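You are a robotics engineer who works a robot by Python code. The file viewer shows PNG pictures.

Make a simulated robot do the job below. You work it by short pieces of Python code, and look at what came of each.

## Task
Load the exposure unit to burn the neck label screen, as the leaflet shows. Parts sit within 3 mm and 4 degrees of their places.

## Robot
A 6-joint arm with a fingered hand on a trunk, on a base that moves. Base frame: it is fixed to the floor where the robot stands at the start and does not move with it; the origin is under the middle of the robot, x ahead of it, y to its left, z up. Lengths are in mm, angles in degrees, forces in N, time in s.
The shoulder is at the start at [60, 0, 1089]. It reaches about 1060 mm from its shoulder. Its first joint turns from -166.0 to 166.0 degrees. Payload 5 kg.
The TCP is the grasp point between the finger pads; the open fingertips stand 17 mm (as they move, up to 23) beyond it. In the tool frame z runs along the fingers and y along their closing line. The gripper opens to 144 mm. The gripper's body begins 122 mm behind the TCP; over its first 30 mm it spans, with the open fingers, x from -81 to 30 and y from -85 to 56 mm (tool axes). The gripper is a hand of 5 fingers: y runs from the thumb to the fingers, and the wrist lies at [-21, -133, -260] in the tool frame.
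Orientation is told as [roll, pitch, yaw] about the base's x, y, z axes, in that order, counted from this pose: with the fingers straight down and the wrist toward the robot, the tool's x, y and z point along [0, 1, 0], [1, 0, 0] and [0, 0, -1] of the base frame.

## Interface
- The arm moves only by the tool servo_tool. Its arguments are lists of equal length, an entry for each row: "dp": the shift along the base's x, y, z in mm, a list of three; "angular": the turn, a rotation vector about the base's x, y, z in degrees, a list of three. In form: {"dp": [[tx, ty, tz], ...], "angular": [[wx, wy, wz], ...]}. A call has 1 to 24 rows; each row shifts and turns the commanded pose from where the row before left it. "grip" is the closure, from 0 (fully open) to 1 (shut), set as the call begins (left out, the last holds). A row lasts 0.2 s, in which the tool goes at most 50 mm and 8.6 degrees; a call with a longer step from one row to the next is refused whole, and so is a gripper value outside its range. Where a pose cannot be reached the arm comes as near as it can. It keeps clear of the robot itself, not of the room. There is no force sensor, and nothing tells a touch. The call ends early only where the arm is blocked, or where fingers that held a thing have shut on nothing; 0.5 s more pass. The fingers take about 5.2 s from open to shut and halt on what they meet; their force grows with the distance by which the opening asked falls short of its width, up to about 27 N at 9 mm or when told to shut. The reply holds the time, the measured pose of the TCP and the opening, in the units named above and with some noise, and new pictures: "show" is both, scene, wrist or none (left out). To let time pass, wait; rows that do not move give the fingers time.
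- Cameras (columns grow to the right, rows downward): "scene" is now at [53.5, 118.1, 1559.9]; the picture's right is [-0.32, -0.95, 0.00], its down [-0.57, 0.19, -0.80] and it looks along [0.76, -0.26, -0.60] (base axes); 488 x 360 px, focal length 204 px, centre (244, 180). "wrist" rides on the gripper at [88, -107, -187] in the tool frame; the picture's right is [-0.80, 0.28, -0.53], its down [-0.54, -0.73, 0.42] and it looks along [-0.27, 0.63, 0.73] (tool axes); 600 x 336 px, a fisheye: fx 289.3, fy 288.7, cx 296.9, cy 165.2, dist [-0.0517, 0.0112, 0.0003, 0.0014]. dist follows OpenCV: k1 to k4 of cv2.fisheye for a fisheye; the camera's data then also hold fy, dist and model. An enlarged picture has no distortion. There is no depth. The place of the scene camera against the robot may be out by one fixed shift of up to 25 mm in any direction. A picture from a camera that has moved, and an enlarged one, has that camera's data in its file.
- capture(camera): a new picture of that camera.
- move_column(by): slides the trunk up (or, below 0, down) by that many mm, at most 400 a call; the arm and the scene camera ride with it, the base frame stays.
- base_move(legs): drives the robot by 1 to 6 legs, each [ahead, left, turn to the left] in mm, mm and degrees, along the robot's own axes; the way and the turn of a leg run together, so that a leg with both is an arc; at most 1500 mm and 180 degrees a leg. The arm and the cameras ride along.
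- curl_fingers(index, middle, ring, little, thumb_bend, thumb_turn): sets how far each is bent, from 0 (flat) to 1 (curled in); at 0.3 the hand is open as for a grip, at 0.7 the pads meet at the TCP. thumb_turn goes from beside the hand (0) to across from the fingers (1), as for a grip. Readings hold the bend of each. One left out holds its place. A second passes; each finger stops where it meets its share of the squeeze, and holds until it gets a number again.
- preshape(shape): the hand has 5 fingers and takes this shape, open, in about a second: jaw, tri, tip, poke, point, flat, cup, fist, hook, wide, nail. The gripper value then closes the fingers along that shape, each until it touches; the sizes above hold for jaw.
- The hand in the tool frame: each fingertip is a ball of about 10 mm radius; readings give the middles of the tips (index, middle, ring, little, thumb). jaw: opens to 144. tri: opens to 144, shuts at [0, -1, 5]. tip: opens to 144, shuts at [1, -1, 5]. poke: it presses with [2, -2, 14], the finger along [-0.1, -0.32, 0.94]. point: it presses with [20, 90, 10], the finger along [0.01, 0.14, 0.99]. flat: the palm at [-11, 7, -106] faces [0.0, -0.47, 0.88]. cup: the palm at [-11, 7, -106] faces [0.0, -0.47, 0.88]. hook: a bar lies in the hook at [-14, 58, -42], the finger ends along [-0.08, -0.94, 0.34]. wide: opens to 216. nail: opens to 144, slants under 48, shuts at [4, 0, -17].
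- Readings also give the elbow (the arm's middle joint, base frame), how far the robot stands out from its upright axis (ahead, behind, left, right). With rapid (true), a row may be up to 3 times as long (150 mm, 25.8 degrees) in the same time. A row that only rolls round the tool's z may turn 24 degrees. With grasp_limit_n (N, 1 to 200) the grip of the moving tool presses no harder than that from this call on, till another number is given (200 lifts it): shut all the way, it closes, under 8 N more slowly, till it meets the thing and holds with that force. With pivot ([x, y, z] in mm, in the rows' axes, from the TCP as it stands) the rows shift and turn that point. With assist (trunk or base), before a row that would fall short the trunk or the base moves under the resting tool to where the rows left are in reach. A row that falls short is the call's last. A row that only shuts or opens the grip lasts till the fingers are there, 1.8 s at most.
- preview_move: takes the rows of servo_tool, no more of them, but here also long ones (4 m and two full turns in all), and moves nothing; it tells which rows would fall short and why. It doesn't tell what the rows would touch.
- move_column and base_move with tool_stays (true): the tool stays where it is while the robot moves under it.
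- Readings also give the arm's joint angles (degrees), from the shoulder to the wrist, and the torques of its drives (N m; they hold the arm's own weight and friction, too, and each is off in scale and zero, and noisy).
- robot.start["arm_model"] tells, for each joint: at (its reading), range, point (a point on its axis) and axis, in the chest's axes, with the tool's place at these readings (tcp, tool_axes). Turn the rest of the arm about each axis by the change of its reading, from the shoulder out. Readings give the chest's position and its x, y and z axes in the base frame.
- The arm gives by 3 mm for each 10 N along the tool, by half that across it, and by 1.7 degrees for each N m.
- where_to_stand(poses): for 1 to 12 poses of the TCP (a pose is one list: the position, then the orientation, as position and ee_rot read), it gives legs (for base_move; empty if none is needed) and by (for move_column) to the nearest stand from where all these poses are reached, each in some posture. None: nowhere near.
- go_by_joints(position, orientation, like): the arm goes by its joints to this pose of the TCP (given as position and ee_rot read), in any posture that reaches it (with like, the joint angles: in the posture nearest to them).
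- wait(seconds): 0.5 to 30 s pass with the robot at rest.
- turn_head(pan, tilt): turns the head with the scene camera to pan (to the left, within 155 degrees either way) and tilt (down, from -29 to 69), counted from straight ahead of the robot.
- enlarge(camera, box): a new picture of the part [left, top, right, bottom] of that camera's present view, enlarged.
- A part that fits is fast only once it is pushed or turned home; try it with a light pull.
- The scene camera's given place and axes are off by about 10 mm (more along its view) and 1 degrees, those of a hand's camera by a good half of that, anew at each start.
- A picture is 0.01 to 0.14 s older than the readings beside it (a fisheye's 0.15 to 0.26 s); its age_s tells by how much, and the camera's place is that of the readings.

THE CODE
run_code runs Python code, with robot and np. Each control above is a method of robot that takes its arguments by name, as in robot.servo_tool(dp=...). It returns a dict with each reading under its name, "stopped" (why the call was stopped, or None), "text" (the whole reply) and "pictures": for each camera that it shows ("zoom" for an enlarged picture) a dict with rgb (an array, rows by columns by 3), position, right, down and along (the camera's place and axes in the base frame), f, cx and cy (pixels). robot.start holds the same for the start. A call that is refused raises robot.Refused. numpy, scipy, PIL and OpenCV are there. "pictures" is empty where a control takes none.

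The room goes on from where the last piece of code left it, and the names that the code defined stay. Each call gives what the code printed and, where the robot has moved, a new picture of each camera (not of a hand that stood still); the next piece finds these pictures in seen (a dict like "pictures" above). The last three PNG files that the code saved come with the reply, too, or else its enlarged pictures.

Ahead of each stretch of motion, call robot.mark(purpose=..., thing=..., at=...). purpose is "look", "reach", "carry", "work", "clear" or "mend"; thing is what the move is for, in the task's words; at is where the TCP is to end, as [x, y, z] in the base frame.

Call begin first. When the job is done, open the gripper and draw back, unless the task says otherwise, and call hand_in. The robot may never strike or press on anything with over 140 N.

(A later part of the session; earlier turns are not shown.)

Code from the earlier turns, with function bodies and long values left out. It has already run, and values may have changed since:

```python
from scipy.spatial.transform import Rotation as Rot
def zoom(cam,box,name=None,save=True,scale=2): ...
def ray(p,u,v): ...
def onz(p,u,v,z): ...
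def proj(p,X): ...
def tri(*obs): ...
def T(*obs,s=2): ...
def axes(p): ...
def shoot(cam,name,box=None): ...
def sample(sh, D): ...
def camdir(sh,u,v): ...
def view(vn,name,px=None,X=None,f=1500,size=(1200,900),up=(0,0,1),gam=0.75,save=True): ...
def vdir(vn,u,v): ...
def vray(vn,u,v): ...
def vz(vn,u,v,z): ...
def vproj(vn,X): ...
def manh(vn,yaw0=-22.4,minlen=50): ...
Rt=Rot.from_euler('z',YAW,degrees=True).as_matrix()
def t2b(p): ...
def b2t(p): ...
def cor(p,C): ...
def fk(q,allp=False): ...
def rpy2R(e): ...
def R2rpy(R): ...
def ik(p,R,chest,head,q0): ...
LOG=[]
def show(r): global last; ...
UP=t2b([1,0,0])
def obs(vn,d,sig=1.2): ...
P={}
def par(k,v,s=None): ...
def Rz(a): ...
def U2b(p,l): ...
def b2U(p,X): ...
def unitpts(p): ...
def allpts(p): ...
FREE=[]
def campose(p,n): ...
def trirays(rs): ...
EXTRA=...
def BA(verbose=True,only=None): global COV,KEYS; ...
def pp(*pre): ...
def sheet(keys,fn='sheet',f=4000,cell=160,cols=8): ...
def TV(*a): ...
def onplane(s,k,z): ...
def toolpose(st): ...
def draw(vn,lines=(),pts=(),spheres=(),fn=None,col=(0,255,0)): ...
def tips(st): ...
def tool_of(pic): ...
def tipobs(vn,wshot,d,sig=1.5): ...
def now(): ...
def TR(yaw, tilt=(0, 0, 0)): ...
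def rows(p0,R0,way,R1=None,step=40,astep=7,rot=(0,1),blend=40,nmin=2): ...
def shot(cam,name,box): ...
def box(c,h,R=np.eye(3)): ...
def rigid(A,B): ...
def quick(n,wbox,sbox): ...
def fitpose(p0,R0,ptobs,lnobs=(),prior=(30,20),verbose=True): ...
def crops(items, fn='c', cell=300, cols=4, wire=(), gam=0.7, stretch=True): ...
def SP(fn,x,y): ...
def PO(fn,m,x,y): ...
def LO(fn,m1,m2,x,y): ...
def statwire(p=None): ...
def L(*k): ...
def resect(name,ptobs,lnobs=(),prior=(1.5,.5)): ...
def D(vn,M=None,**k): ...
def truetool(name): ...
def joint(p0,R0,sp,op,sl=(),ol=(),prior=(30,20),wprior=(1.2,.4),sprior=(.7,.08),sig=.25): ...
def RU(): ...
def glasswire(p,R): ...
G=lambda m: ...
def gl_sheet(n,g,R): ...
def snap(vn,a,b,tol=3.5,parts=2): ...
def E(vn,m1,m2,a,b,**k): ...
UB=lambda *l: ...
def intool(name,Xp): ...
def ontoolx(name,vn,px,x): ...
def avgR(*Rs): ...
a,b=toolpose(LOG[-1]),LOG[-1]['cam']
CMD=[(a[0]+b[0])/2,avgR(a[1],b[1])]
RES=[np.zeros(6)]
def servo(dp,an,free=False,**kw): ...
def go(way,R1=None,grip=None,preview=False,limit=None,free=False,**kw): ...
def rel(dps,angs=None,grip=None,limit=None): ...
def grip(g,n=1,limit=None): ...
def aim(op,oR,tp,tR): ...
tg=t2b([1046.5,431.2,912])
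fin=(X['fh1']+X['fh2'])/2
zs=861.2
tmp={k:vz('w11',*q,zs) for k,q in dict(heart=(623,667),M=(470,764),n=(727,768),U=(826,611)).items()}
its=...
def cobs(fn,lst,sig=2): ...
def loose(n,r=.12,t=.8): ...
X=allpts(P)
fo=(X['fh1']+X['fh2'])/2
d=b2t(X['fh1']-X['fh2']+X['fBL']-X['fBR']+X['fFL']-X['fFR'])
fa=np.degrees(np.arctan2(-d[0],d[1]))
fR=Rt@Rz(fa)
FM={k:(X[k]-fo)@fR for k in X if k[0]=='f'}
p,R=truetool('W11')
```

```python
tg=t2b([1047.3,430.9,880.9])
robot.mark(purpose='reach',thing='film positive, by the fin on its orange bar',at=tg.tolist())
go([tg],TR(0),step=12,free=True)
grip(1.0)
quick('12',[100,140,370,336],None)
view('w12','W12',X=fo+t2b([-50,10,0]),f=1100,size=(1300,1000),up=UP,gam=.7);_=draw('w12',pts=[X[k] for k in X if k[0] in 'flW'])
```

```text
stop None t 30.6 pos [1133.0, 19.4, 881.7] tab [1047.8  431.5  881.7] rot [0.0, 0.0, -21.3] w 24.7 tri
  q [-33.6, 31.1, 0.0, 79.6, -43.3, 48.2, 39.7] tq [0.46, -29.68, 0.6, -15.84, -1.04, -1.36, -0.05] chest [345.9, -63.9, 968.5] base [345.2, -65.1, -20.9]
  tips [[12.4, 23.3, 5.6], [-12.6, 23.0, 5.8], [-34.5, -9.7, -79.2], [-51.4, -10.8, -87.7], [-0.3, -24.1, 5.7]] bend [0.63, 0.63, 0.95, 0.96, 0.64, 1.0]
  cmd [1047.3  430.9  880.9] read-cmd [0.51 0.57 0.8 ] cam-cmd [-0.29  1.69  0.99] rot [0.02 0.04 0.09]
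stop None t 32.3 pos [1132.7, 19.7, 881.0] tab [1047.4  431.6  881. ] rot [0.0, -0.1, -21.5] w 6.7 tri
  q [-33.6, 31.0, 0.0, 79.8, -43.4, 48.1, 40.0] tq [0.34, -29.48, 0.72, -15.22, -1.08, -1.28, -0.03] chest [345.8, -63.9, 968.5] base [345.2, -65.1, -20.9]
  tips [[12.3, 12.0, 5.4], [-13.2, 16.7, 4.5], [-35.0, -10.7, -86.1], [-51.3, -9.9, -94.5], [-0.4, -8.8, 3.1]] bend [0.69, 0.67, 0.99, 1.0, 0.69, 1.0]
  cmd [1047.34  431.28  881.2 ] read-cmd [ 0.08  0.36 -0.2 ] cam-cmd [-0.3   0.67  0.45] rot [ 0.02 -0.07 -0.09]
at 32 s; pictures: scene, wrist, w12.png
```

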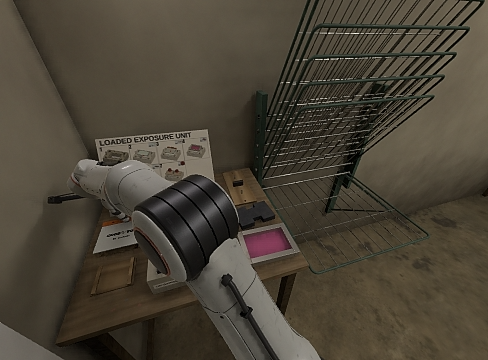

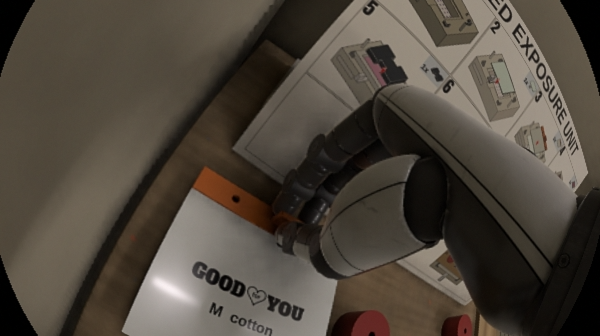

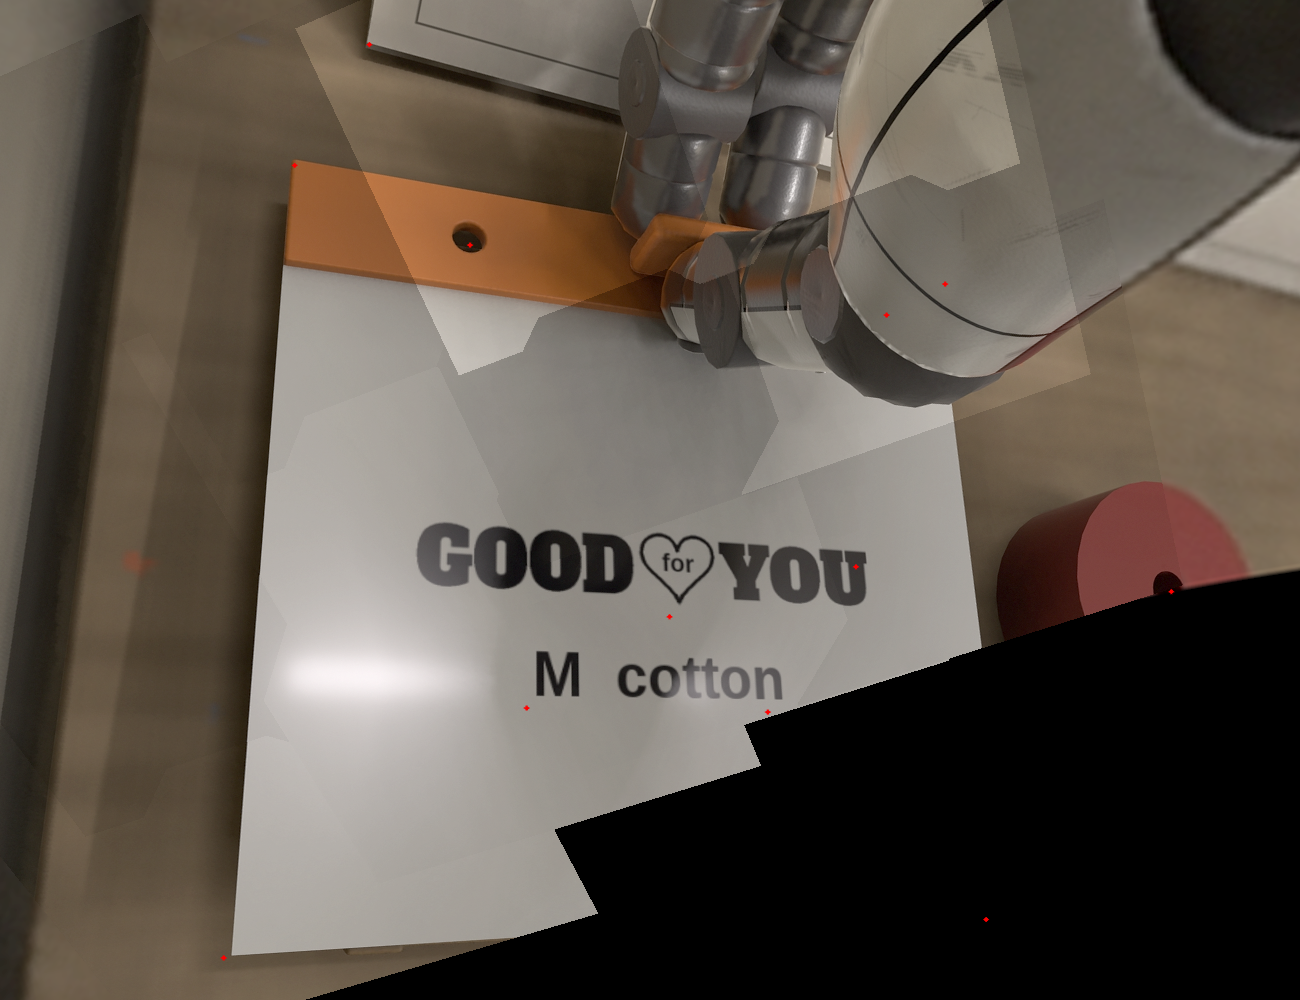

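```python
fp12,fR12=joint(fo,fR,D('w12',lfL=(368,43),WL=(1168,588)),D('w12',FM,fBL=(293,160),fh1=(469.5,237.5),fFL=(231,955),fM=(536,695),fn=(782,699),fU=(867,552),fheart=(679,603)),wprior=(.8,.15))
f13=UB(P['px'],(P['pl']+P['pr'])/2,22);pt,Rf=aim(fp12,fR12,f13,RU());print(b2t(pt),R2rpy(Rf))
way=[t2b([1040,424,1005]),t2b([*b2t(pt)[:2],1005]),pt]
dp,an=go(way,Rf,preview=True,step=30,blend=50,rot=(.1,.7))
Q=b2t(CMD[0]+np.cumsum(dp,0));print(Q.round(0).tolist())
```

```text
W12 shift [-0.53 -0.03  0.48 -0.04  0.03 -0.07]
pose [1048.28  431.39  865.5 ] in unit [226.02 226.82 -52.84] rpy [-0.58  2.98  0.43] sd [0.27 0.29 0.7  0.44 0.62 0.15]
 res [0.1 0.1 0.1 0.2 0.2 0.2 0.1 0.1 0.1] []
[899.5  195.5  955.97] [  0.61  -2.96 -21.83]
17 rows every row is in reach
[[1047.0, 431.0, 886.0], [1046.0, 430.0, 901.0], [1045.0, 429.0, 926.0], [1043.0, 427.0, 955.0], [1038.0, 420.0, 983.0], [1026.0, 401.0, 1001.0], [1011.0, 376.0, 1005.0], [995.0, 351.0, 1005.0], [980.0, 326.0, 1005.0], [964.0, 301.0, 1005.0], [949.0, 275.0, 1005.0], [933.0, 250.0, 1005.0], [917.0, 225.0, 1005.0], [903.0, 201.0, 999.0], [899.0, 196.0, 976.0], [899.0, 196.0, 961.0], [899.0, 196.0, 956.0]]
at 32 s; pictures: scene, wrist
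```

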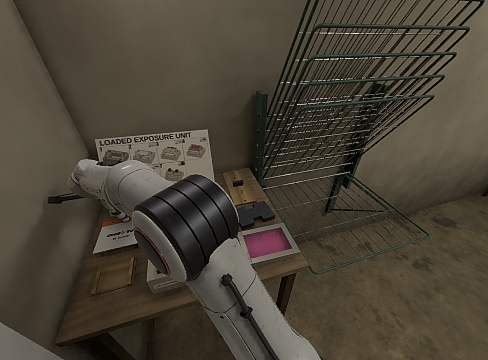

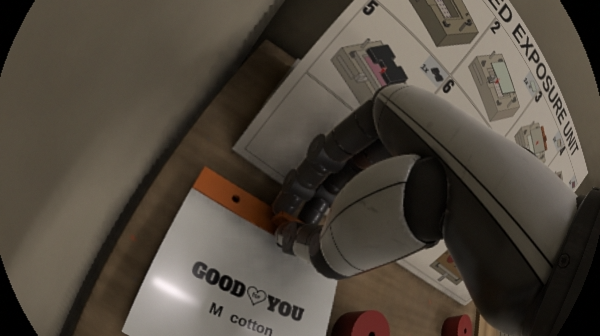

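```python
RY=lambda a:Rot.from_euler('y',a,degrees=True).as_matrix()
fR13=RU()@RY(1.0);pt,Rf=aim(fp12,fR12,f13,fR13);way[-1]=pt
robot.mark(purpose='carry',thing='film positive onto the register pins',at=(pt-[0,0,18]).tolist())
go(way,Rf,step=30,blend=50,rot=(.1,.7))
quick('13',[60,120,370,336],[135,200,260,315])
view('w13','W13',X=f13+t2b([-50,20,0]),f=1100,size=(1300,1000),up=UP,gam=.7);draw('w13',pts=[X[k] for k in unitpts(P)]+[f13+fR13@FM[k] for k in FM])
view('s13','S13',X=UB(0,0,0),f=2500,size=(1300,1000),up=UP,gam=.7);_=draw('s13',pts=[X[k] for k in unitpts(P)]+[f13+fR13@FM[k] for k in FM])
```

```text
stop None t 36.2 pos [908.1, -147.1, 956.8] tab [899.2 194.4 956.8] rot [0.5, -2.0, -21.9] w 6.3 tri
  q [-16.4, -11.1, 0.0, 122.2, -29.3, 37.8, 21.0] tq [-0.01, -16.3, 0.3, -17.23, -0.78, -1.91, 0.0] chest [344.4, -65.2, 967.8] base [345.2, -65.1, -20.9]
  tips [[11.1, 12.3, 4.7], [-12.6, 14.2, 4.1], [-35.2, -6.2, -92.9], [-53.6, -7.1, -99.8], [-1.0, -8.7, 3.2]] bend [0.7, 0.69, 1.0, 1.0, 0.7, 1.0]
  cmd [899.77 195.5  956.  ] read-cmd [-0.61 -1.11  0.8 ] cam-cmd [-0.72 -1.66  1.17] rot [-0.07 -0.01 -0.12]
at 36 s; pictures: scene, wrist, w13.png, s13.png
```

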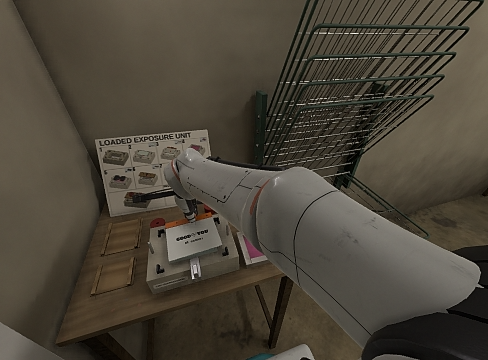

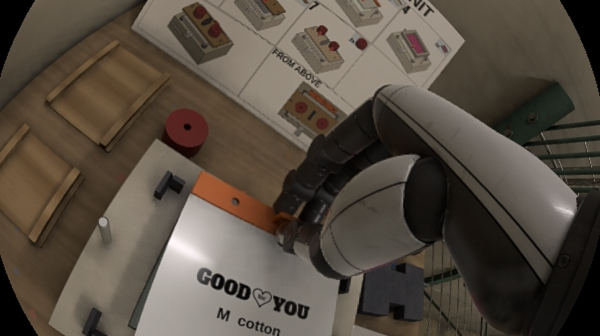

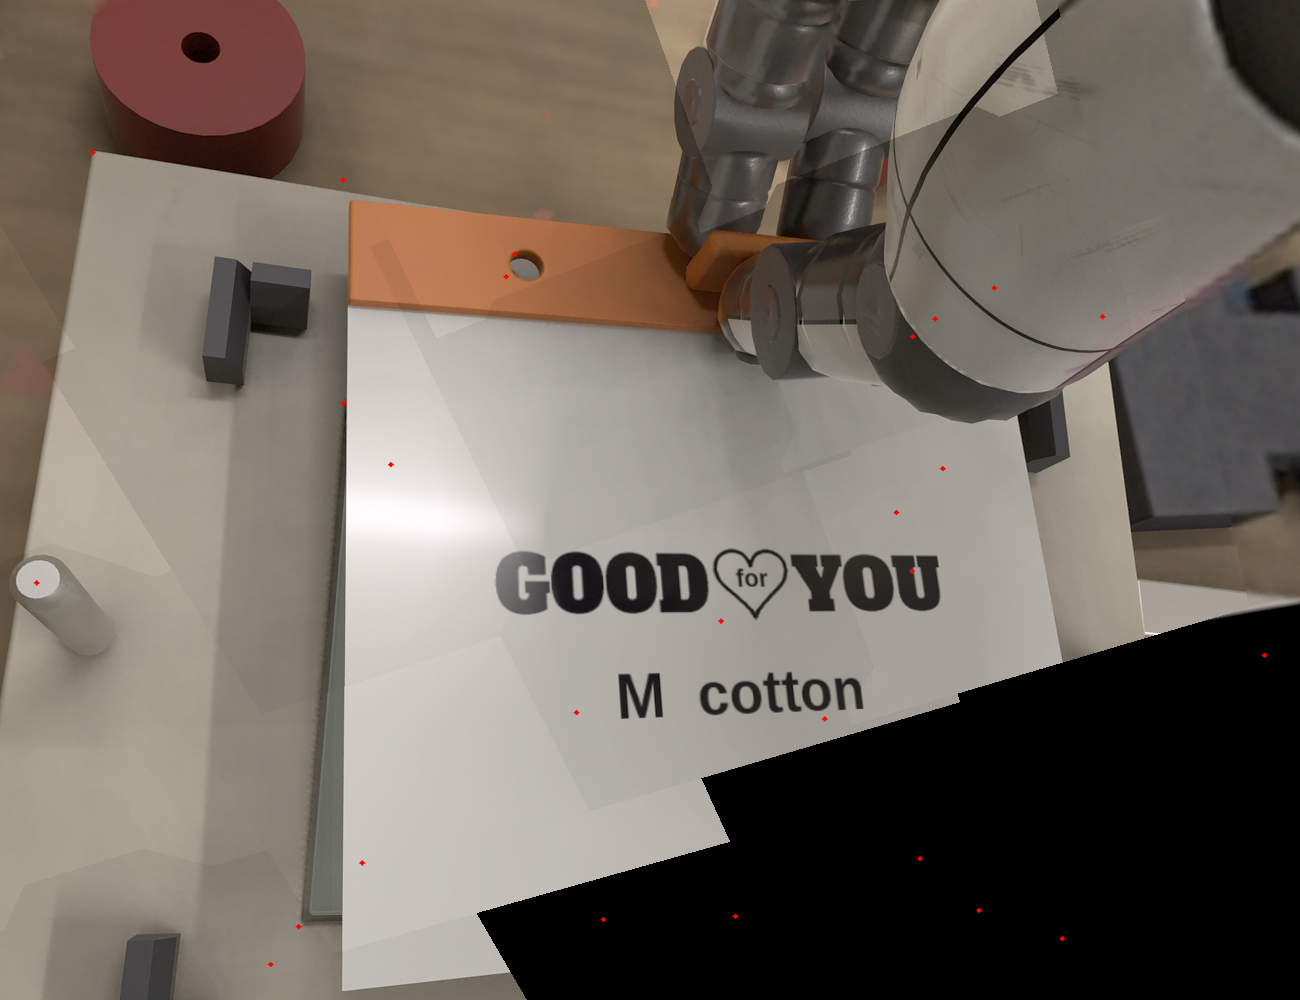

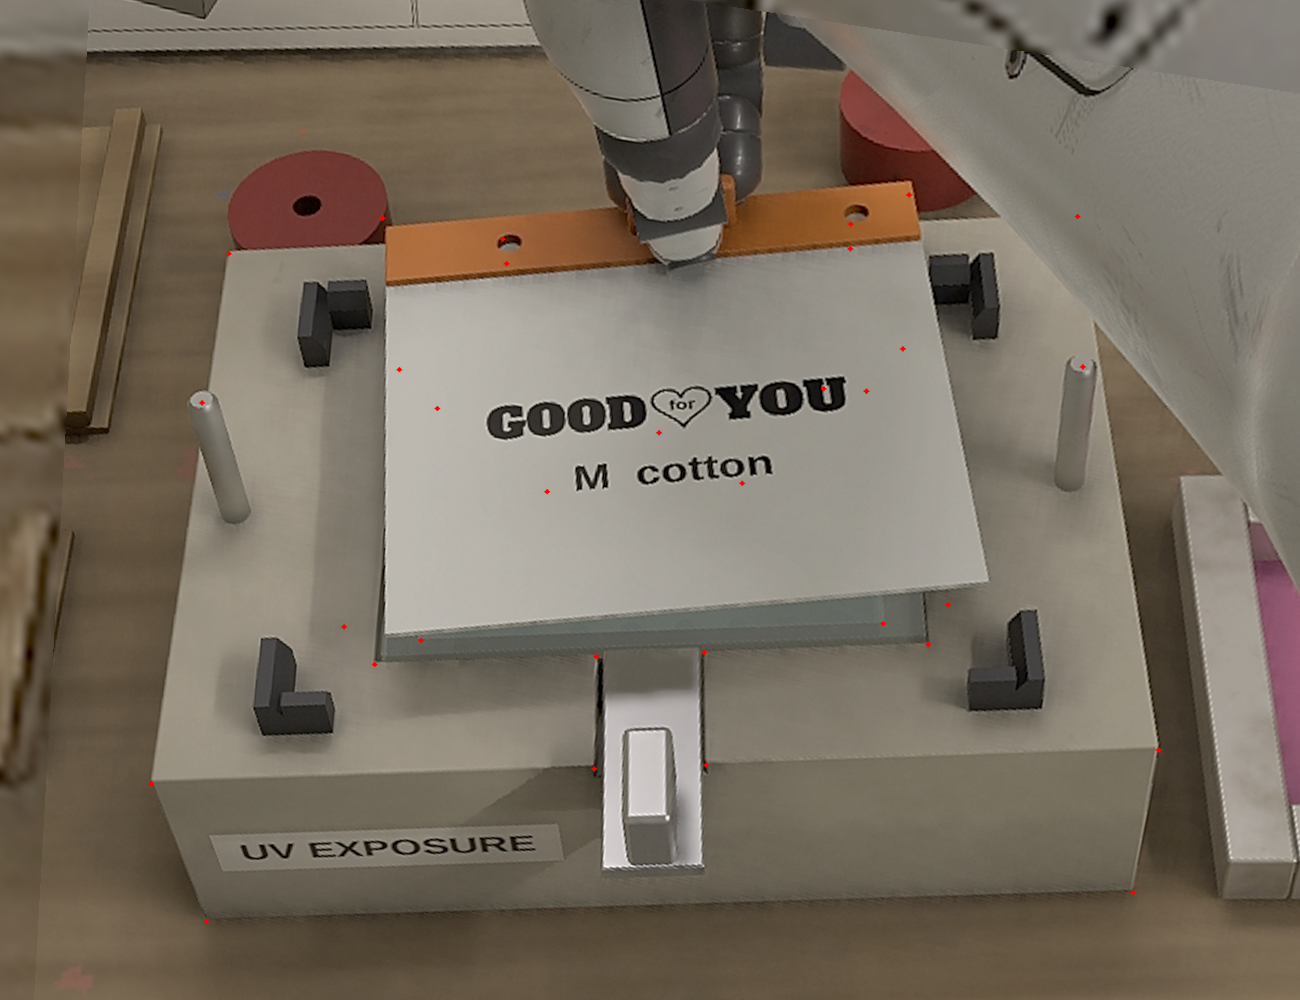

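```python
S13=D('s13',uFL=(152,781),uFR=(1159,746),uBL=(229,251),dowL=(201,400),dowR=(1083,363),WL=(307,205.5),uFLb=(208,918),uFRb=(1133,890),rFL=(375,662),rFR=(929,642))
fp13,fR13=joint(f13,RU(),S13+D('w13',uBL=(94,151),WL=(200.5,47.5),dowL=(37,578),rFL=(300,924)),
 D('w13',FM,fBL=(350,199),fh1=(527,265),fFL=(342,991),fM=(620,718),fn=(863,709),fU=(939,556),fheart=(755,619))+D('s13',FM,fBL=(386,228),fBR=(912,180),fh1=(509.5,242.5),fh2=(856.5,213),fFL=(384,632),fFR=(988,579),fM=(576,490),fn=(773,475),fU=(846,377),fheart=(683,428)),
 sl=E('w13','uBR','uFR',(1111,375),(1143,620))+E('w13','uBL','uFL',(92,165),(28,530))+E('w13','uBL','uBR',(100,152),(345,192)),wprior=(.8,.2))
for k in('fh1','fh2','fFL','fFR'): print(k,b2U(P,fp13+fR13@FM[k]))
print(b2U(P,X['pinL']),b2U(P,X['pinR']),'tcp',b2t(truetool('W13')[0]),'in hand',intool('W13',fp13),intool('W12',fp12))
```

```text
S13 shift [-0.59 -0.19 -0.17  0.04  0.02 -0.02]
W13 shift [-1.04  0.25 -0.27 -0.01 -0.13 -0.02]
pose [901.56 193.73 940.52] in unit [ 79.22 -10.79  22.18] rpy [0.16 1.62 3.61] sd [0.22 0.12 0.29 0.15 0.15 0.07]
 res [0.1 0.2 0.2 0.3 0.2 0.3 0.3 0.2 0.  0.2 0.1 0.4 0.2 0.1 0.2 0.2 0.4 0.3
 0.1 0.4 0.1 0.2 0.4 0.1 0.2 0.4 0.6 0.3 0.8 0.6 0.5] [-0.1 -0.1 -0.2 -0.2  0.   0. ]
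fh1 [76.13 38.2  22.33]
fh2 [ 82.31 -59.78  22.02]
fFL [-59.52  64.55  24.16]
fFR [-50.12 -85.36  23.75]
[78.92 40.27 12.08] [ 78.92 -57.77  12.08] tcp [898.42 194.02 957.19] in hand [-0.4  2.5 16.8] [-0.3  2.  16.6]
at 36 s; pictures: none, as the robot has not moved
```

```python
pinc=lambda z:UB(P['px'],(P['pl']+P['pr'])/2,z)
f14=pinc(17.2);fR14=RU()@RY(1.0);pt,Rf=aim(fp13,fR13,f14,fR14)
go([pt],Rf,step=3,astep=1.5)
quick('14',[90,120,370,336],[135,220,250,310])
view('w14','W14',X=f13+t2b([-50,20,0]),f=1100,size=(1300,1040),up=UP,gam=.7)
view('s14','S14',X=UB(0,0,0),f=2500,size=(1300,1000),up=UP,gam=.7)
```

```text
stop None t 37.3 pos [908.3, -144.7, 951.1] tab [898.5 196.7 951.1] rot [0.6, -2.6, -25.4] w 5.9 tri
  q [-18.4, -10.8, 0.0, 122.9, -36.1, 38.6, 30.7] tq [0.14, -15.28, 0.93, -16.99, -0.9, -1.77, 0.09] chest [344.4, -65.2, 967.8] base [345.2, -65.1, -20.9]
  tips [[11.1, 12.3, 4.7], [-12.6, 14.2, 4.1], [-35.2, -6.2, -92.9], [-53.6, -7.1, -99.8], [-1.0, -8.7, 3.2]] bend [0.7, 0.69, 1.0, 1.0, 0.7, 1.0]
  cmd [899.42 197.69 951.  ] read-cmd [-0.94 -1.    0.1 ] cam-cmd [-0.91 -0.55  0.58] rot [ 0.06 -0.    0.04]
at 37 s; pictures: scene, wrist, w14.png, s14.png
```

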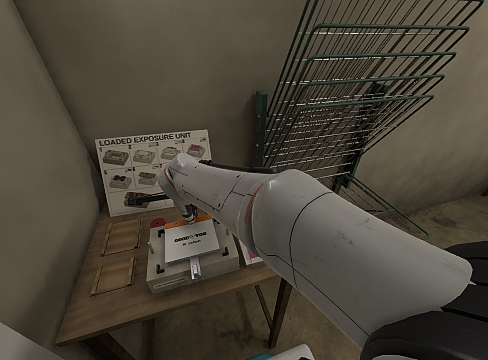

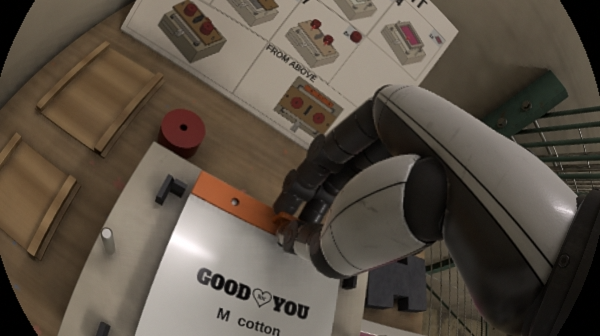

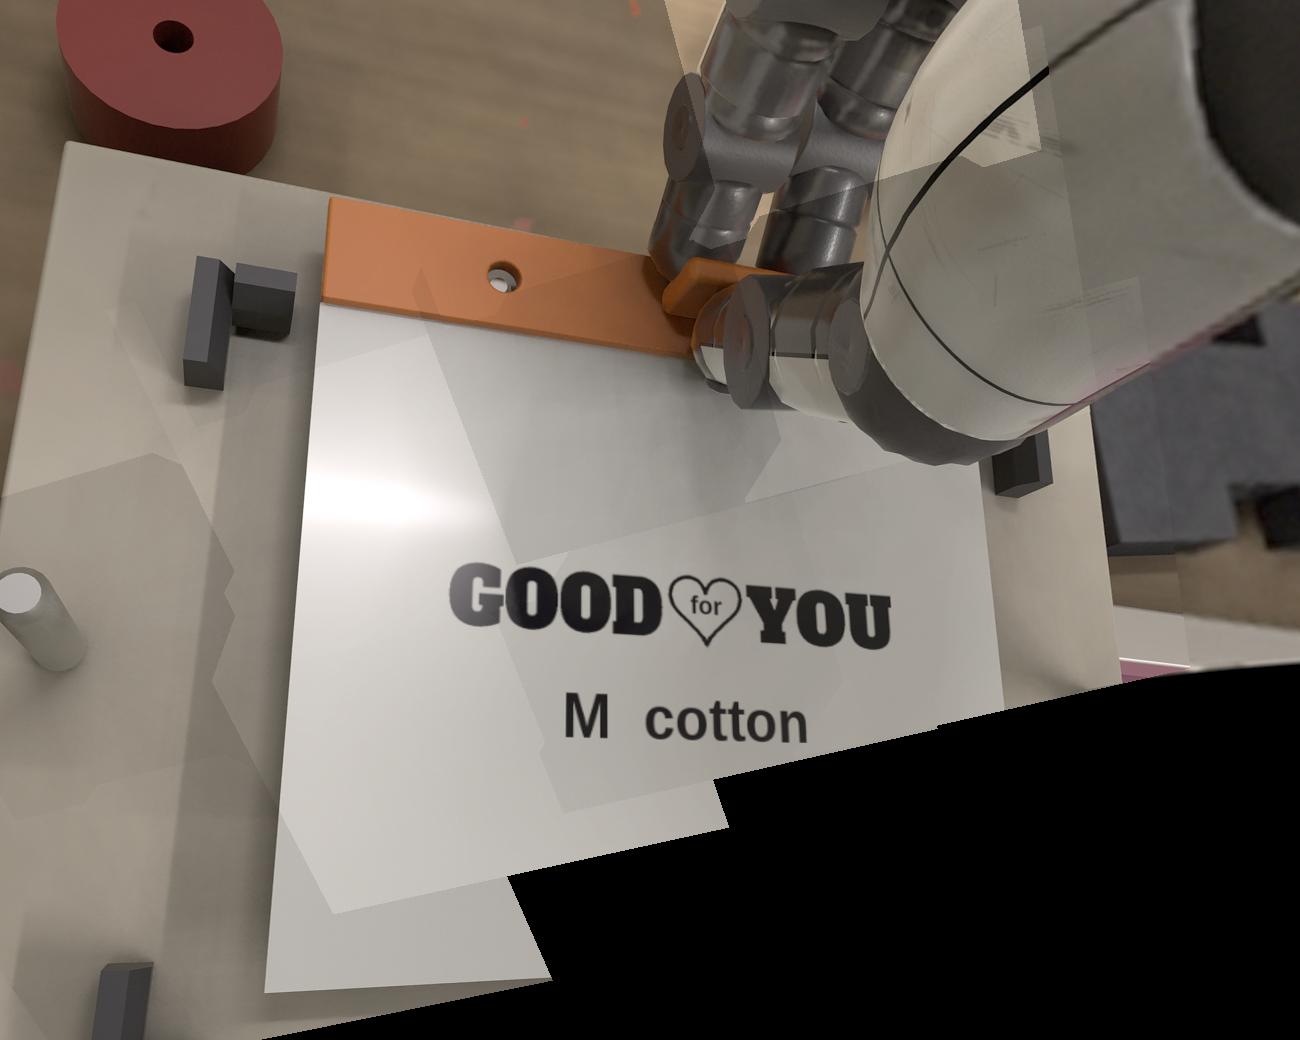

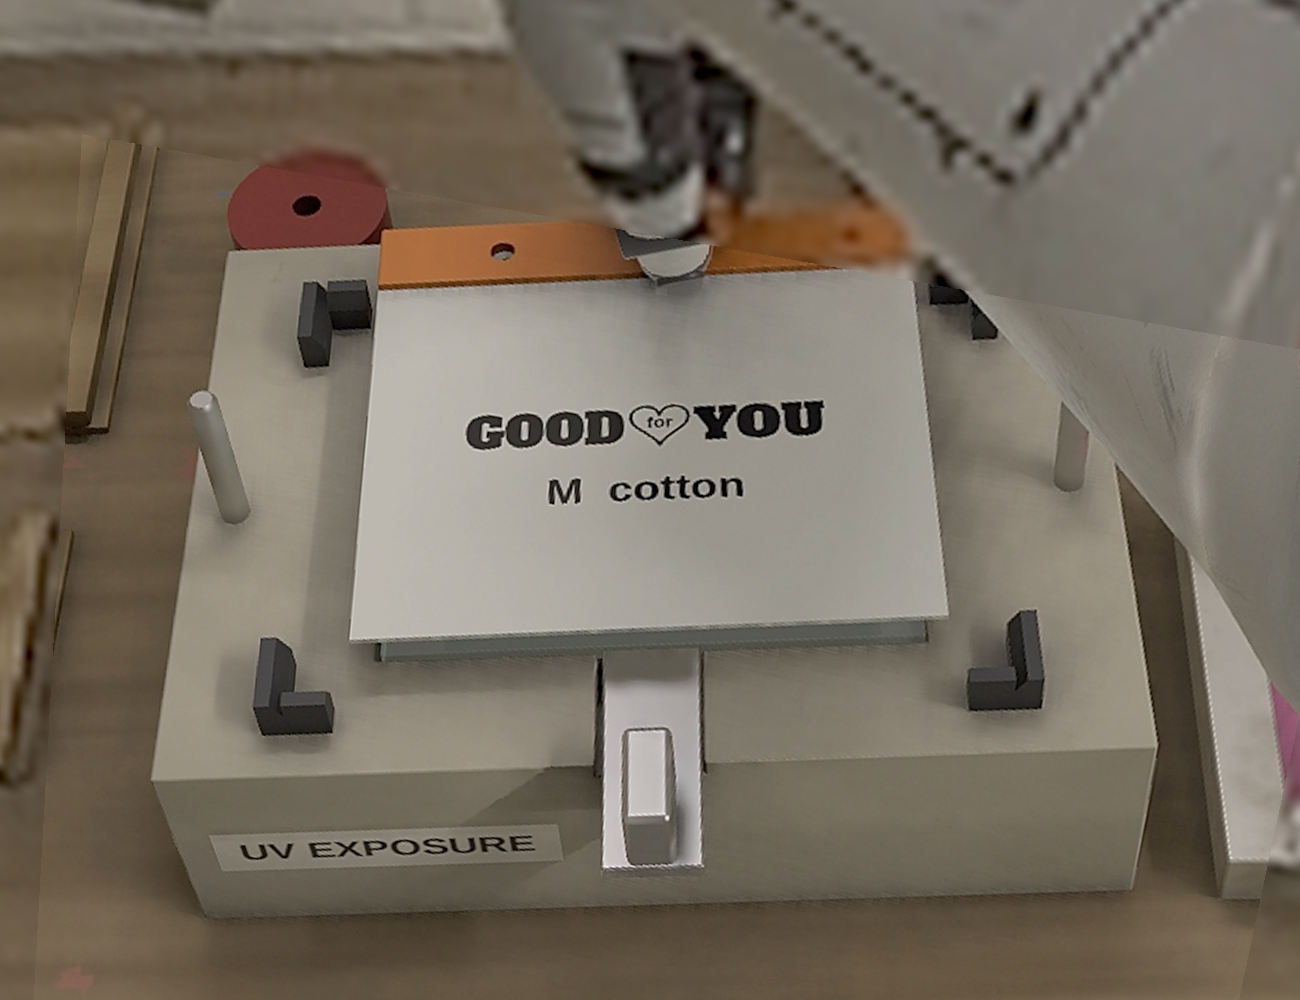

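```python
S14=D('s14',uFL=(152,781),uFR=(1159,746),uBL=(228,251),dowL=(201,400),WL=(306.5,205.5),uFLb=(208,918),uFRb=(1133,890),rFL=(375,662),rFR=(929,642))
fp14,fR14=joint(f14,RU(),S14+D('w14',uBL=(67,141),WL=(173,36.5),dowL=(20,593),pinL=(499,287)),
 D('w14',FM,fBL=(329,196),fh1=(504.5,277),fFL=(264,993),fM=(565,737),fn=(807,742),fU=(891,597),fheart=(707,646))+D('s14',FM,fBL=(382,231),fh1=(503,252),fFL=(349,638),fFR=(949,614),fM=(548,504),fn=(743,497),fU=(823,401),fheart=(660,445)),
 sl=E('w14','uBR','uFR',(1091,420),(1120,660))+E('w14','uBL','uFL',(64,155),(3,510))+E('w14','uBL','uBR',(75,142),(325,187)),wprior=(.8,.2))
for k in('fh1','fh2','fFL','fFR'): print(k,b2U(P,fp14+fR14@FM[k]))
e=b2U(P,pinc(0))-b2U(P,fp14);print(e)
```

```text
S14 shift [-0.51 -0.04 -0.02  0.03  0.03 -0.04]
W14 shift [-1.14 -0.12 -0.15 -0.16 -0.08  0.03]
pose [900.93 196.14 934.8 ] in unit [78.59 -8.37 16.45] rpy [0.29 1.1  0.38] sd [0.26 0.13 0.37 0.19 0.17 0.08]
 res [0.2 0.3 0.2 0.3 0.3 0.4 0.1 0.1 0.3 0.  0.4 0.2 0.6 0.2 0.4 0.4 0.2 0.2
 0.4 0.1 0.3 0.1 0.1 0.3 0.4 0.7 0.2 0.1] [-0.1 -0.2 -0.3 -0.5  0.1  0.1]
fh1 [78.27 40.71 16.72]
fh2 [ 78.9  -57.46  16.19]
fFL [-55.68  74.68  17.4 ]
fFR [-54.76 -75.52  16.65]
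[  0.33  -0.38 -16.45]
at 37 s; pictures: none, as the robot has not moved
```

```python
rel([[.3,-.3,-1],[0,0,-2],[0,0,-3],[0,0,-3],[0,0,-2.3],[0,0,-1.2]],[[-.2,0,-.3],[0,0,0],[0,-.2,0],[0,-.2,0],[0,-.2,0],[0,0,0]])
quick('15',[90,120,370,336],[135,210,250,310])
view('w15','W15',X=f13+t2b([-50,25,-15]),f=1100,size=(1300,1040),up=UP,gam=.7)
view('s15','S15',X=UB(0,0,0),f=2500,size=(1300,1000),up=UP,gam=.7)
```

```text
stop None t 38.9 pos [909.1, -144.0, 939.5] tab [899.  197.6 939.5] rot [0.3, -3.0, -25.9] w 5.9 tri
  q [-18.8, -10.3, 0.0, 124.4, -38.7, 36.6, 34.9] tq [1.11, -15.34, 0.42, -15.48, -0.9, -1.61, 0.04] chest [344.3, -65.2, 967.8] base [345.2, -65.1, -20.9]
  tips [[11.1, 12.3, 4.7], [-12.6, 14.2, 4.1], [-35.2, -6.2, -92.9], [-53.6, -7.1, -99.8], [-1.0, -8.7, 3.2]] bend [0.7, 0.69, 1.0, 1.0, 0.7, 1.0]
  cmd [899.72 197.39 938.5 ] read-cmd [-0.75  0.25  1.  ] cam-cmd [-1.54 -0.72  0.06] rot [-0.05  0.22 -0.15]
at 39 s; pictures: scene, wrist, w15.png, s15.png
```

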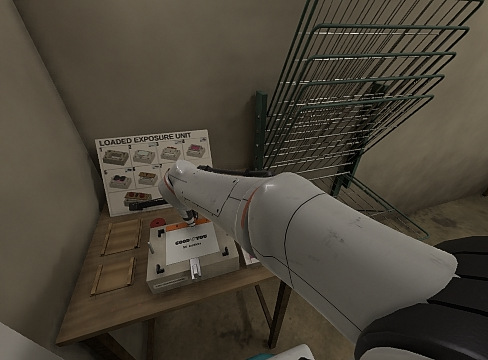

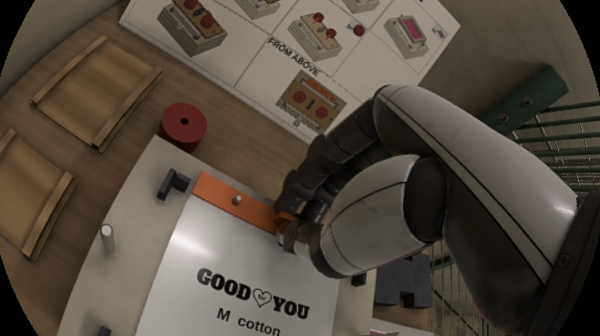

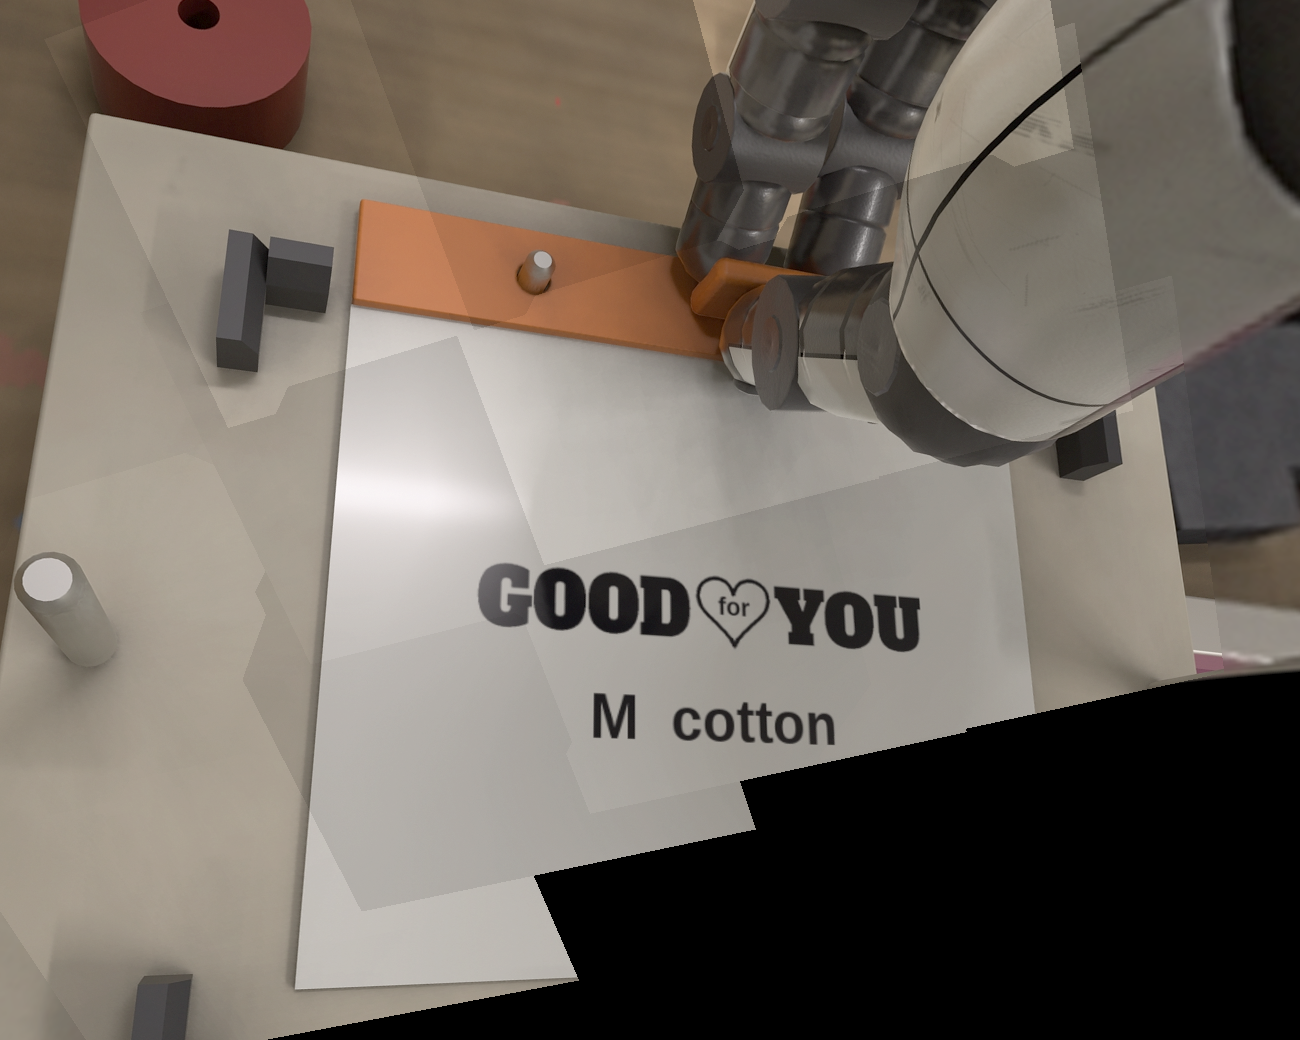

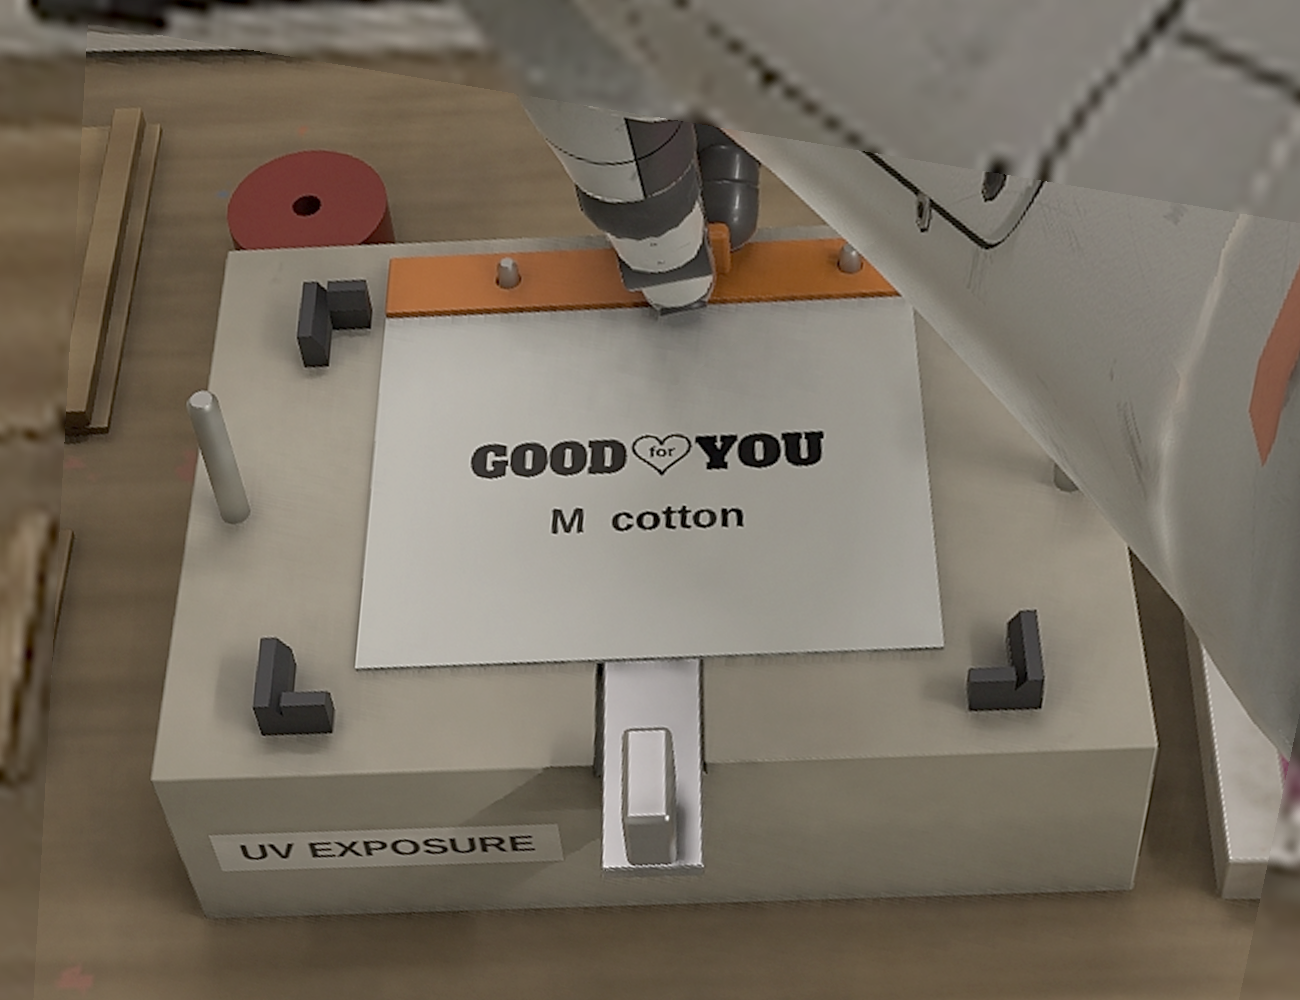

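```python
print('open DIP',ontoolx('W1','w1t',(55,385),21.3),'PIP',ontoolx('W1','w1t',(48,115),24.5),'thumb IP',ontoolx('W1','w1th',(135,345),14.2))
Xp,e=trirays([vray('w1th',135,345),vray('s1t',393,583)]);print(intool('W1',Xp),e)
Xp,e=trirays([vray('w1th',540,400),vray('s1t',502,772)]);print('nail',intool('W1',Xp),e)
for k in sorted(FREE):
    if k[0] in 'cob': print(k,b2t(X[k]).round(1))
for k,(a,b,c) in dict(backleg_in_bot=(('S1k1',340,187),('W1k1',369,156),('W0k1',355,209)),backleg_top=(('S1k1',320,72),('W1k1',327,81),('W0k1',343,59)),sideleg_in_bot=(('S1k1',220,326),('W1k1',228,348),('W0k1',216,342)),sideleg_top=(('S1k1',163,250),('W1k1',147,319),('W0k1',163,221))).items():
    Xp,e=trirays([vray(*a),vray(*b),vray(*c)]);print(k,b2U(P,Xp),e)
ch=np.array([345,-65,968.5])
for k,(p,y) in {'screen':((796,-35,868),15),'screen-':((796,-35,868),-15),'screenP':((822,204,940),16),'foam':((938,-39,868),7),'foamP':((822,204,940),0)}.items():
    q,e,Pj=ik(t2b(p),TR(y),ch,-21,LOG[-1]['joint angles']);print('  ',k,q.round(0),round(e,1),'elbow',b2t(Pj[2]).round(0))
```

```text
open DIP [ 21.3  70.6 -20.2] PIP [ 24.5  57.6 -54.1] thumb IP [ 14.2 -74.3 -25.3]
[ 14.1 -74.3 -25.8] [0.2, 0.2]
nail [ -2.1 -92.9   6.3] [0.0, 0.0]
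bFL [1013.4   19.1  857.2]
bFR [1012.9  -80.5  857.2]
bh1 [1026.4  -31.   857.2]
bhBR [1145.9  -56.3  881.1]
bhFR [1136.3  -57.1  878.7]
bhFRb [1132.8  -55.9  858.3]
bp1 [1078.5  -31.   875.2]
bp2 [1198.7  -31.   875.2]
cBL [863.3  52.8 868.5]
cFL [734.   56.9 868.5]
cFLb [734.7  56.5 846.5]
cFR [ 727.8 -122.6  868.6]
ciBL [844.9  35.3 868.5]
ciFL [750.5  38.3 868.4]
ciFR [ 745.7 -105.5  868.4]
oBL [974.7  37.5 869.7]
oBR [ 991.8 -103.5  869.7]
oFL [883.1  26.7 869.7]
omBL [981.  -14.5 869.8]
omBR [985.4 -51.8 869.8]
omFL [889.8 -25.1 869.8]
onBL [960.6 -16.9 869.8]
onBR [965.5 -53.2 869.8]
onFL [909.4 -23.8 869.8]
backleg_in_bot [65.86 80.15  0.69] [0.1, 0.1, 0.0]
backleg_top [68.6  79.8  13.95] [0.3, 0.1, 0.2]
sideleg_in_bot [51.74 91.14  0.71] [0.2, 0.1, 0.1]
sideleg_top [51.54 93.87 13.44] [0.1, 0.1, 0.0]
   screen [ 30. -15.   0. 138.  33.  44. -88.] 0.0 elbow [ 357.   92. 1320.]
   screen- [ 19. -22.   0. 144.  -0.  25. -15.] 0.0 elbow [ 311.   96. 1311.]
   screenP [-15. -21.   0. 132.  -9.  37. -10.] 0.0 elbow [ 318.   41. 1313.]
   foam [ 20.   4.   0. 119.  27.  32. -62.] 0.0 elbow [ 464.   44. 1319.]
   foamP [-22. -21.   0. 132. -34.  42.  26.] 0.0 elbow [ 322.   31. 1313.]
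at 39 s; pictures: none, as the robot has not moved
```

```python
CM=dict(cFL=(-65,90,0),cFR=(-65,-90,0),cBL=(65,90,0),cBR=(65,-90,0),ciFL=(-47,72,0),ciFR=(-47,-72,0),ciBL=(47,72,0),ciBR=(47,-72,0))
ks=[k for k in CM if k in X];cp,cR=rigid([CM[k] for k in ks],[X[k] for k in ks]);ca=Rot.from_matrix(Rt.T@cR).as_euler('xyz',degrees=True)[2];cR=Rt@Rz(ca);print(b2t(cp),ca)
Rs=TR(ca,(0,-3,0));print('wrist offset',b2t(Rs@[-21,-133,-260]))
gs=cp+cR@[-56,22,-2]
for dz in(0,-40,-60,-80):
    for k,(p,R) in dict(grasp=(gs,Rs),lift=(gs+[0,0,30],TR(ca,(0,-9,0))),place=(UB(-56,22,20),TR(0,(0,-10,0))),board=(t2b([1138,-31,878]),TR(0)),boardP=(UB(0,0,45),TR(90)),wP=(UB(0,-60,75),TR(0))).items():
        q,e,Pj=ik(p,R,ch+[0,0,dz],-21,LOG[-1]['joint angles']);print(dz,k,q.round(0),round(e,1),'elbow',b2t(Pj[2]).round(0))
```

```text
[795.45 -35.07 868.48] -1.921460712272651
wrist offset [-147.05  -16.53  252.65]
0 grasp [ 27. -29.   0. 147.  20.  37. -56.] 27.8 elbow [ 282.  125. 1297.]
0 lift [ 30. -34.   0. 147.  25.  41. -62.] 34.8 elbow [ 259.  147. 1283.]
0 place [-37. -34.   0. 145. -58.  44.  55.] 0.0 elbow [ 273.  -34. 1284.]
0 board [ 11.  31.   0.  81.   3.  38. -29.] 0.0 elbow [ 616.   24. 1252.]
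0 boardP [  -0.    0.    0.  109.   13.   88. -127.] 0.0 elbow [ 444.   66. 1322.]
0 wP [-11. -26.   0. 128. -23.  48.   4.] 0.0 elbow [ 288.   42. 1304.]
-40 grasp [ 27. -36.   0. 147.  16.  42. -52.] 9.8 elbow [ 247.  143. 1238.]
-40 lift [ 30. -41.   0. 147.  21.  44. -59.] 14.7 elbow [ 229.  165. 1222.]
-40 place [-37. -36.   0. 141. -54.  49.  47.] 0.0 elbow [ 265.  -40. 1239.]
-40 board [ 11.  29.   0.  77.  -0.  43. -29.] 0.0 elbow [ 608.   25. 1218.]
-40 boardP [  -0.   -1.    0.  105.   10.   94. -126.] 0.0 elbow [ 436.   66. 1283.]
-40 wP [-11. -26.   0. 123. -24.  55.   1.] 0.0 elbow [ 285.   41. 1263.]
-60 grasp [ 27. -39.   0. 147.  15.  44. -52.] 0.0 elbow [ 232.  150. 1208.]
-60 lift [ 30. -44.   0. 147.  20.  46. -58.] 3.8 elbow [ 216.  173. 1191.]
-60 place [-37. -36.   0. 138. -53.  52.  43.] 0.0 elbow [ 263.  -42. 1217.]
-60 board [ 11.  29.   0.  75.  -2.  46. -29.] 0.0 elbow [ 605.   26. 1200.]
-60 boardP [  -0.   -2.    0.  103.    8.   97. -125.] 0.0 elbow [ 433.   66. 1263.]
-60 wP [-11. -26.   0. 120. -25.  58.  -0.] 0.0 elbow [ 285.   41. 1243.]
-80 grasp [ 27. -40.   0. 145.  12.  47. -50.] 0.0 elbow [ 228.  152. 1185.]
-80 lift [ 30. -45.   0. 145.  18.  49. -57.] 0.0 elbow [ 211.  176. 1166.]
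-80 place [-37. -37.   0. 135. -52.  55.  40.] 0.0 elbow [ 261.  -43. 1196.]
-80 board [ 11.  28.   0.  73.  -3.  49. -29.] 0.0 elbow [ 602.   26. 1182.]
-80 boardP [  -0.   -2.    0.  100.    7.  100. -125.] 0.0 elbow [ 432.   66. 1244.]
-80 wP [-11. -26.   0. 117. -25.  62.  -2.] 0.0 elbow [ 286.   41. 1224.]
at 39 s; pictures: none, as the robot has not moved
```

```python
for k,(p,R) in dict(grasp=(gs,Rs),lift=(gs+[0,0,30],TR(ca,(0,-9,0))),place=(UB(-56,22,20),TR(0,(0,-10,0))),board=(t2b([1138,-31,878]),TR(0)),boardUp=(t2b([1120,-21,960]),TR(0)),boardP=(UB(0,0,45),TR(90)),boardPup=(UB(0,0,90),TR(90)),wP=(UB(0,-60,75),TR(0)),wL=(X['WL'],TR(0))).items():
    q,e,Pj=ik(p,R,ch+t2b([-75,0,0]),-21,LOG[-1]['joint angles']);print(k,q.round(0),round(e,1),'elbow',b2t(Pj[2]).round(0))
robot.mark(purpose='clear',thing='film positive',at=(CMD[0]+[0,0,70]).tolist())
grip(.84)
quick('16',[90,120,370,336],[135,210,250,310])
view('w16','W16',X=f13+t2b([-50,25,-15]),f=1100,size=(1300,1040),up=UP,gam=.7)
```

```text
grasp [ 20. -20.   0. 144.  27.  24. -51.] 0.0 elbow [ 251.   93. 1315.]
lift [ 22. -26.   0. 146.  37.  24. -61.] 0.0 elbow [ 218.  109. 1304.]
place [-28. -21.   0. 137. -54.  34.  53.] 0.0 elbow [ 249.   22. 1313.]
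board [ 10.  45.   0.  58.  -3.  47. -27.] 0.0 elbow [ 602.   18. 1192.]
boardUp [ 10.  39.   0.  56.  -8.  57. -27.] 0.0 elbow [ 580.   24. 1218.]
boardP [  -0.   12.    0.   95.   11.   91. -127.] 0.0 elbow [ 440.   66. 1307.]
boardPup [  -0.   11.    0.   90.    8.   97. -126.] 0.0 elbow [ 434.   66. 1309.]
wP [ -9. -13.   0. 118. -21.  45.   3.] 0.0 elbow [ 288.   58. 1322.]
wL [-24.  24.   0.  91. -36.  39.  32.] 0.0 elbow [ 495.  139. 1275.]
stop None t 40.4 pos [910.9, -145.7, 940.4] tab [901.3 196.7 940.4] rot [0.2, -3.0, -26.0] w 27.6 tri
  q [-18.7, -10.2, 0.0, 124.1, -38.3, 36.9, 34.3] tq [0.39, -12.11, 0.59, -13.92, -0.56, -0.96, -0.12] chest [344.3, -65.3, 967.8] base [345.2, -65.1, -20.9]
  tips [[11.2, 21.0, 5.2], [-12.6, 22.4, 4.9], [-35.6, -10.0, -81.1], [-52.2, -11.4, -90.5], [0.0, -26.2, 4.0]] bend [0.64, 0.64, 0.96, 0.98, 0.61, 1.0]
  cmd [899.72 197.39 938.5 ] read-cmd [ 1.54 -0.68  1.9 ] cam-cmd [-0.48 -0.22  2.2 ] rot [-0.06  0.28 -0.25]
at 40 s; pictures: scene, wrist, w16.png
```

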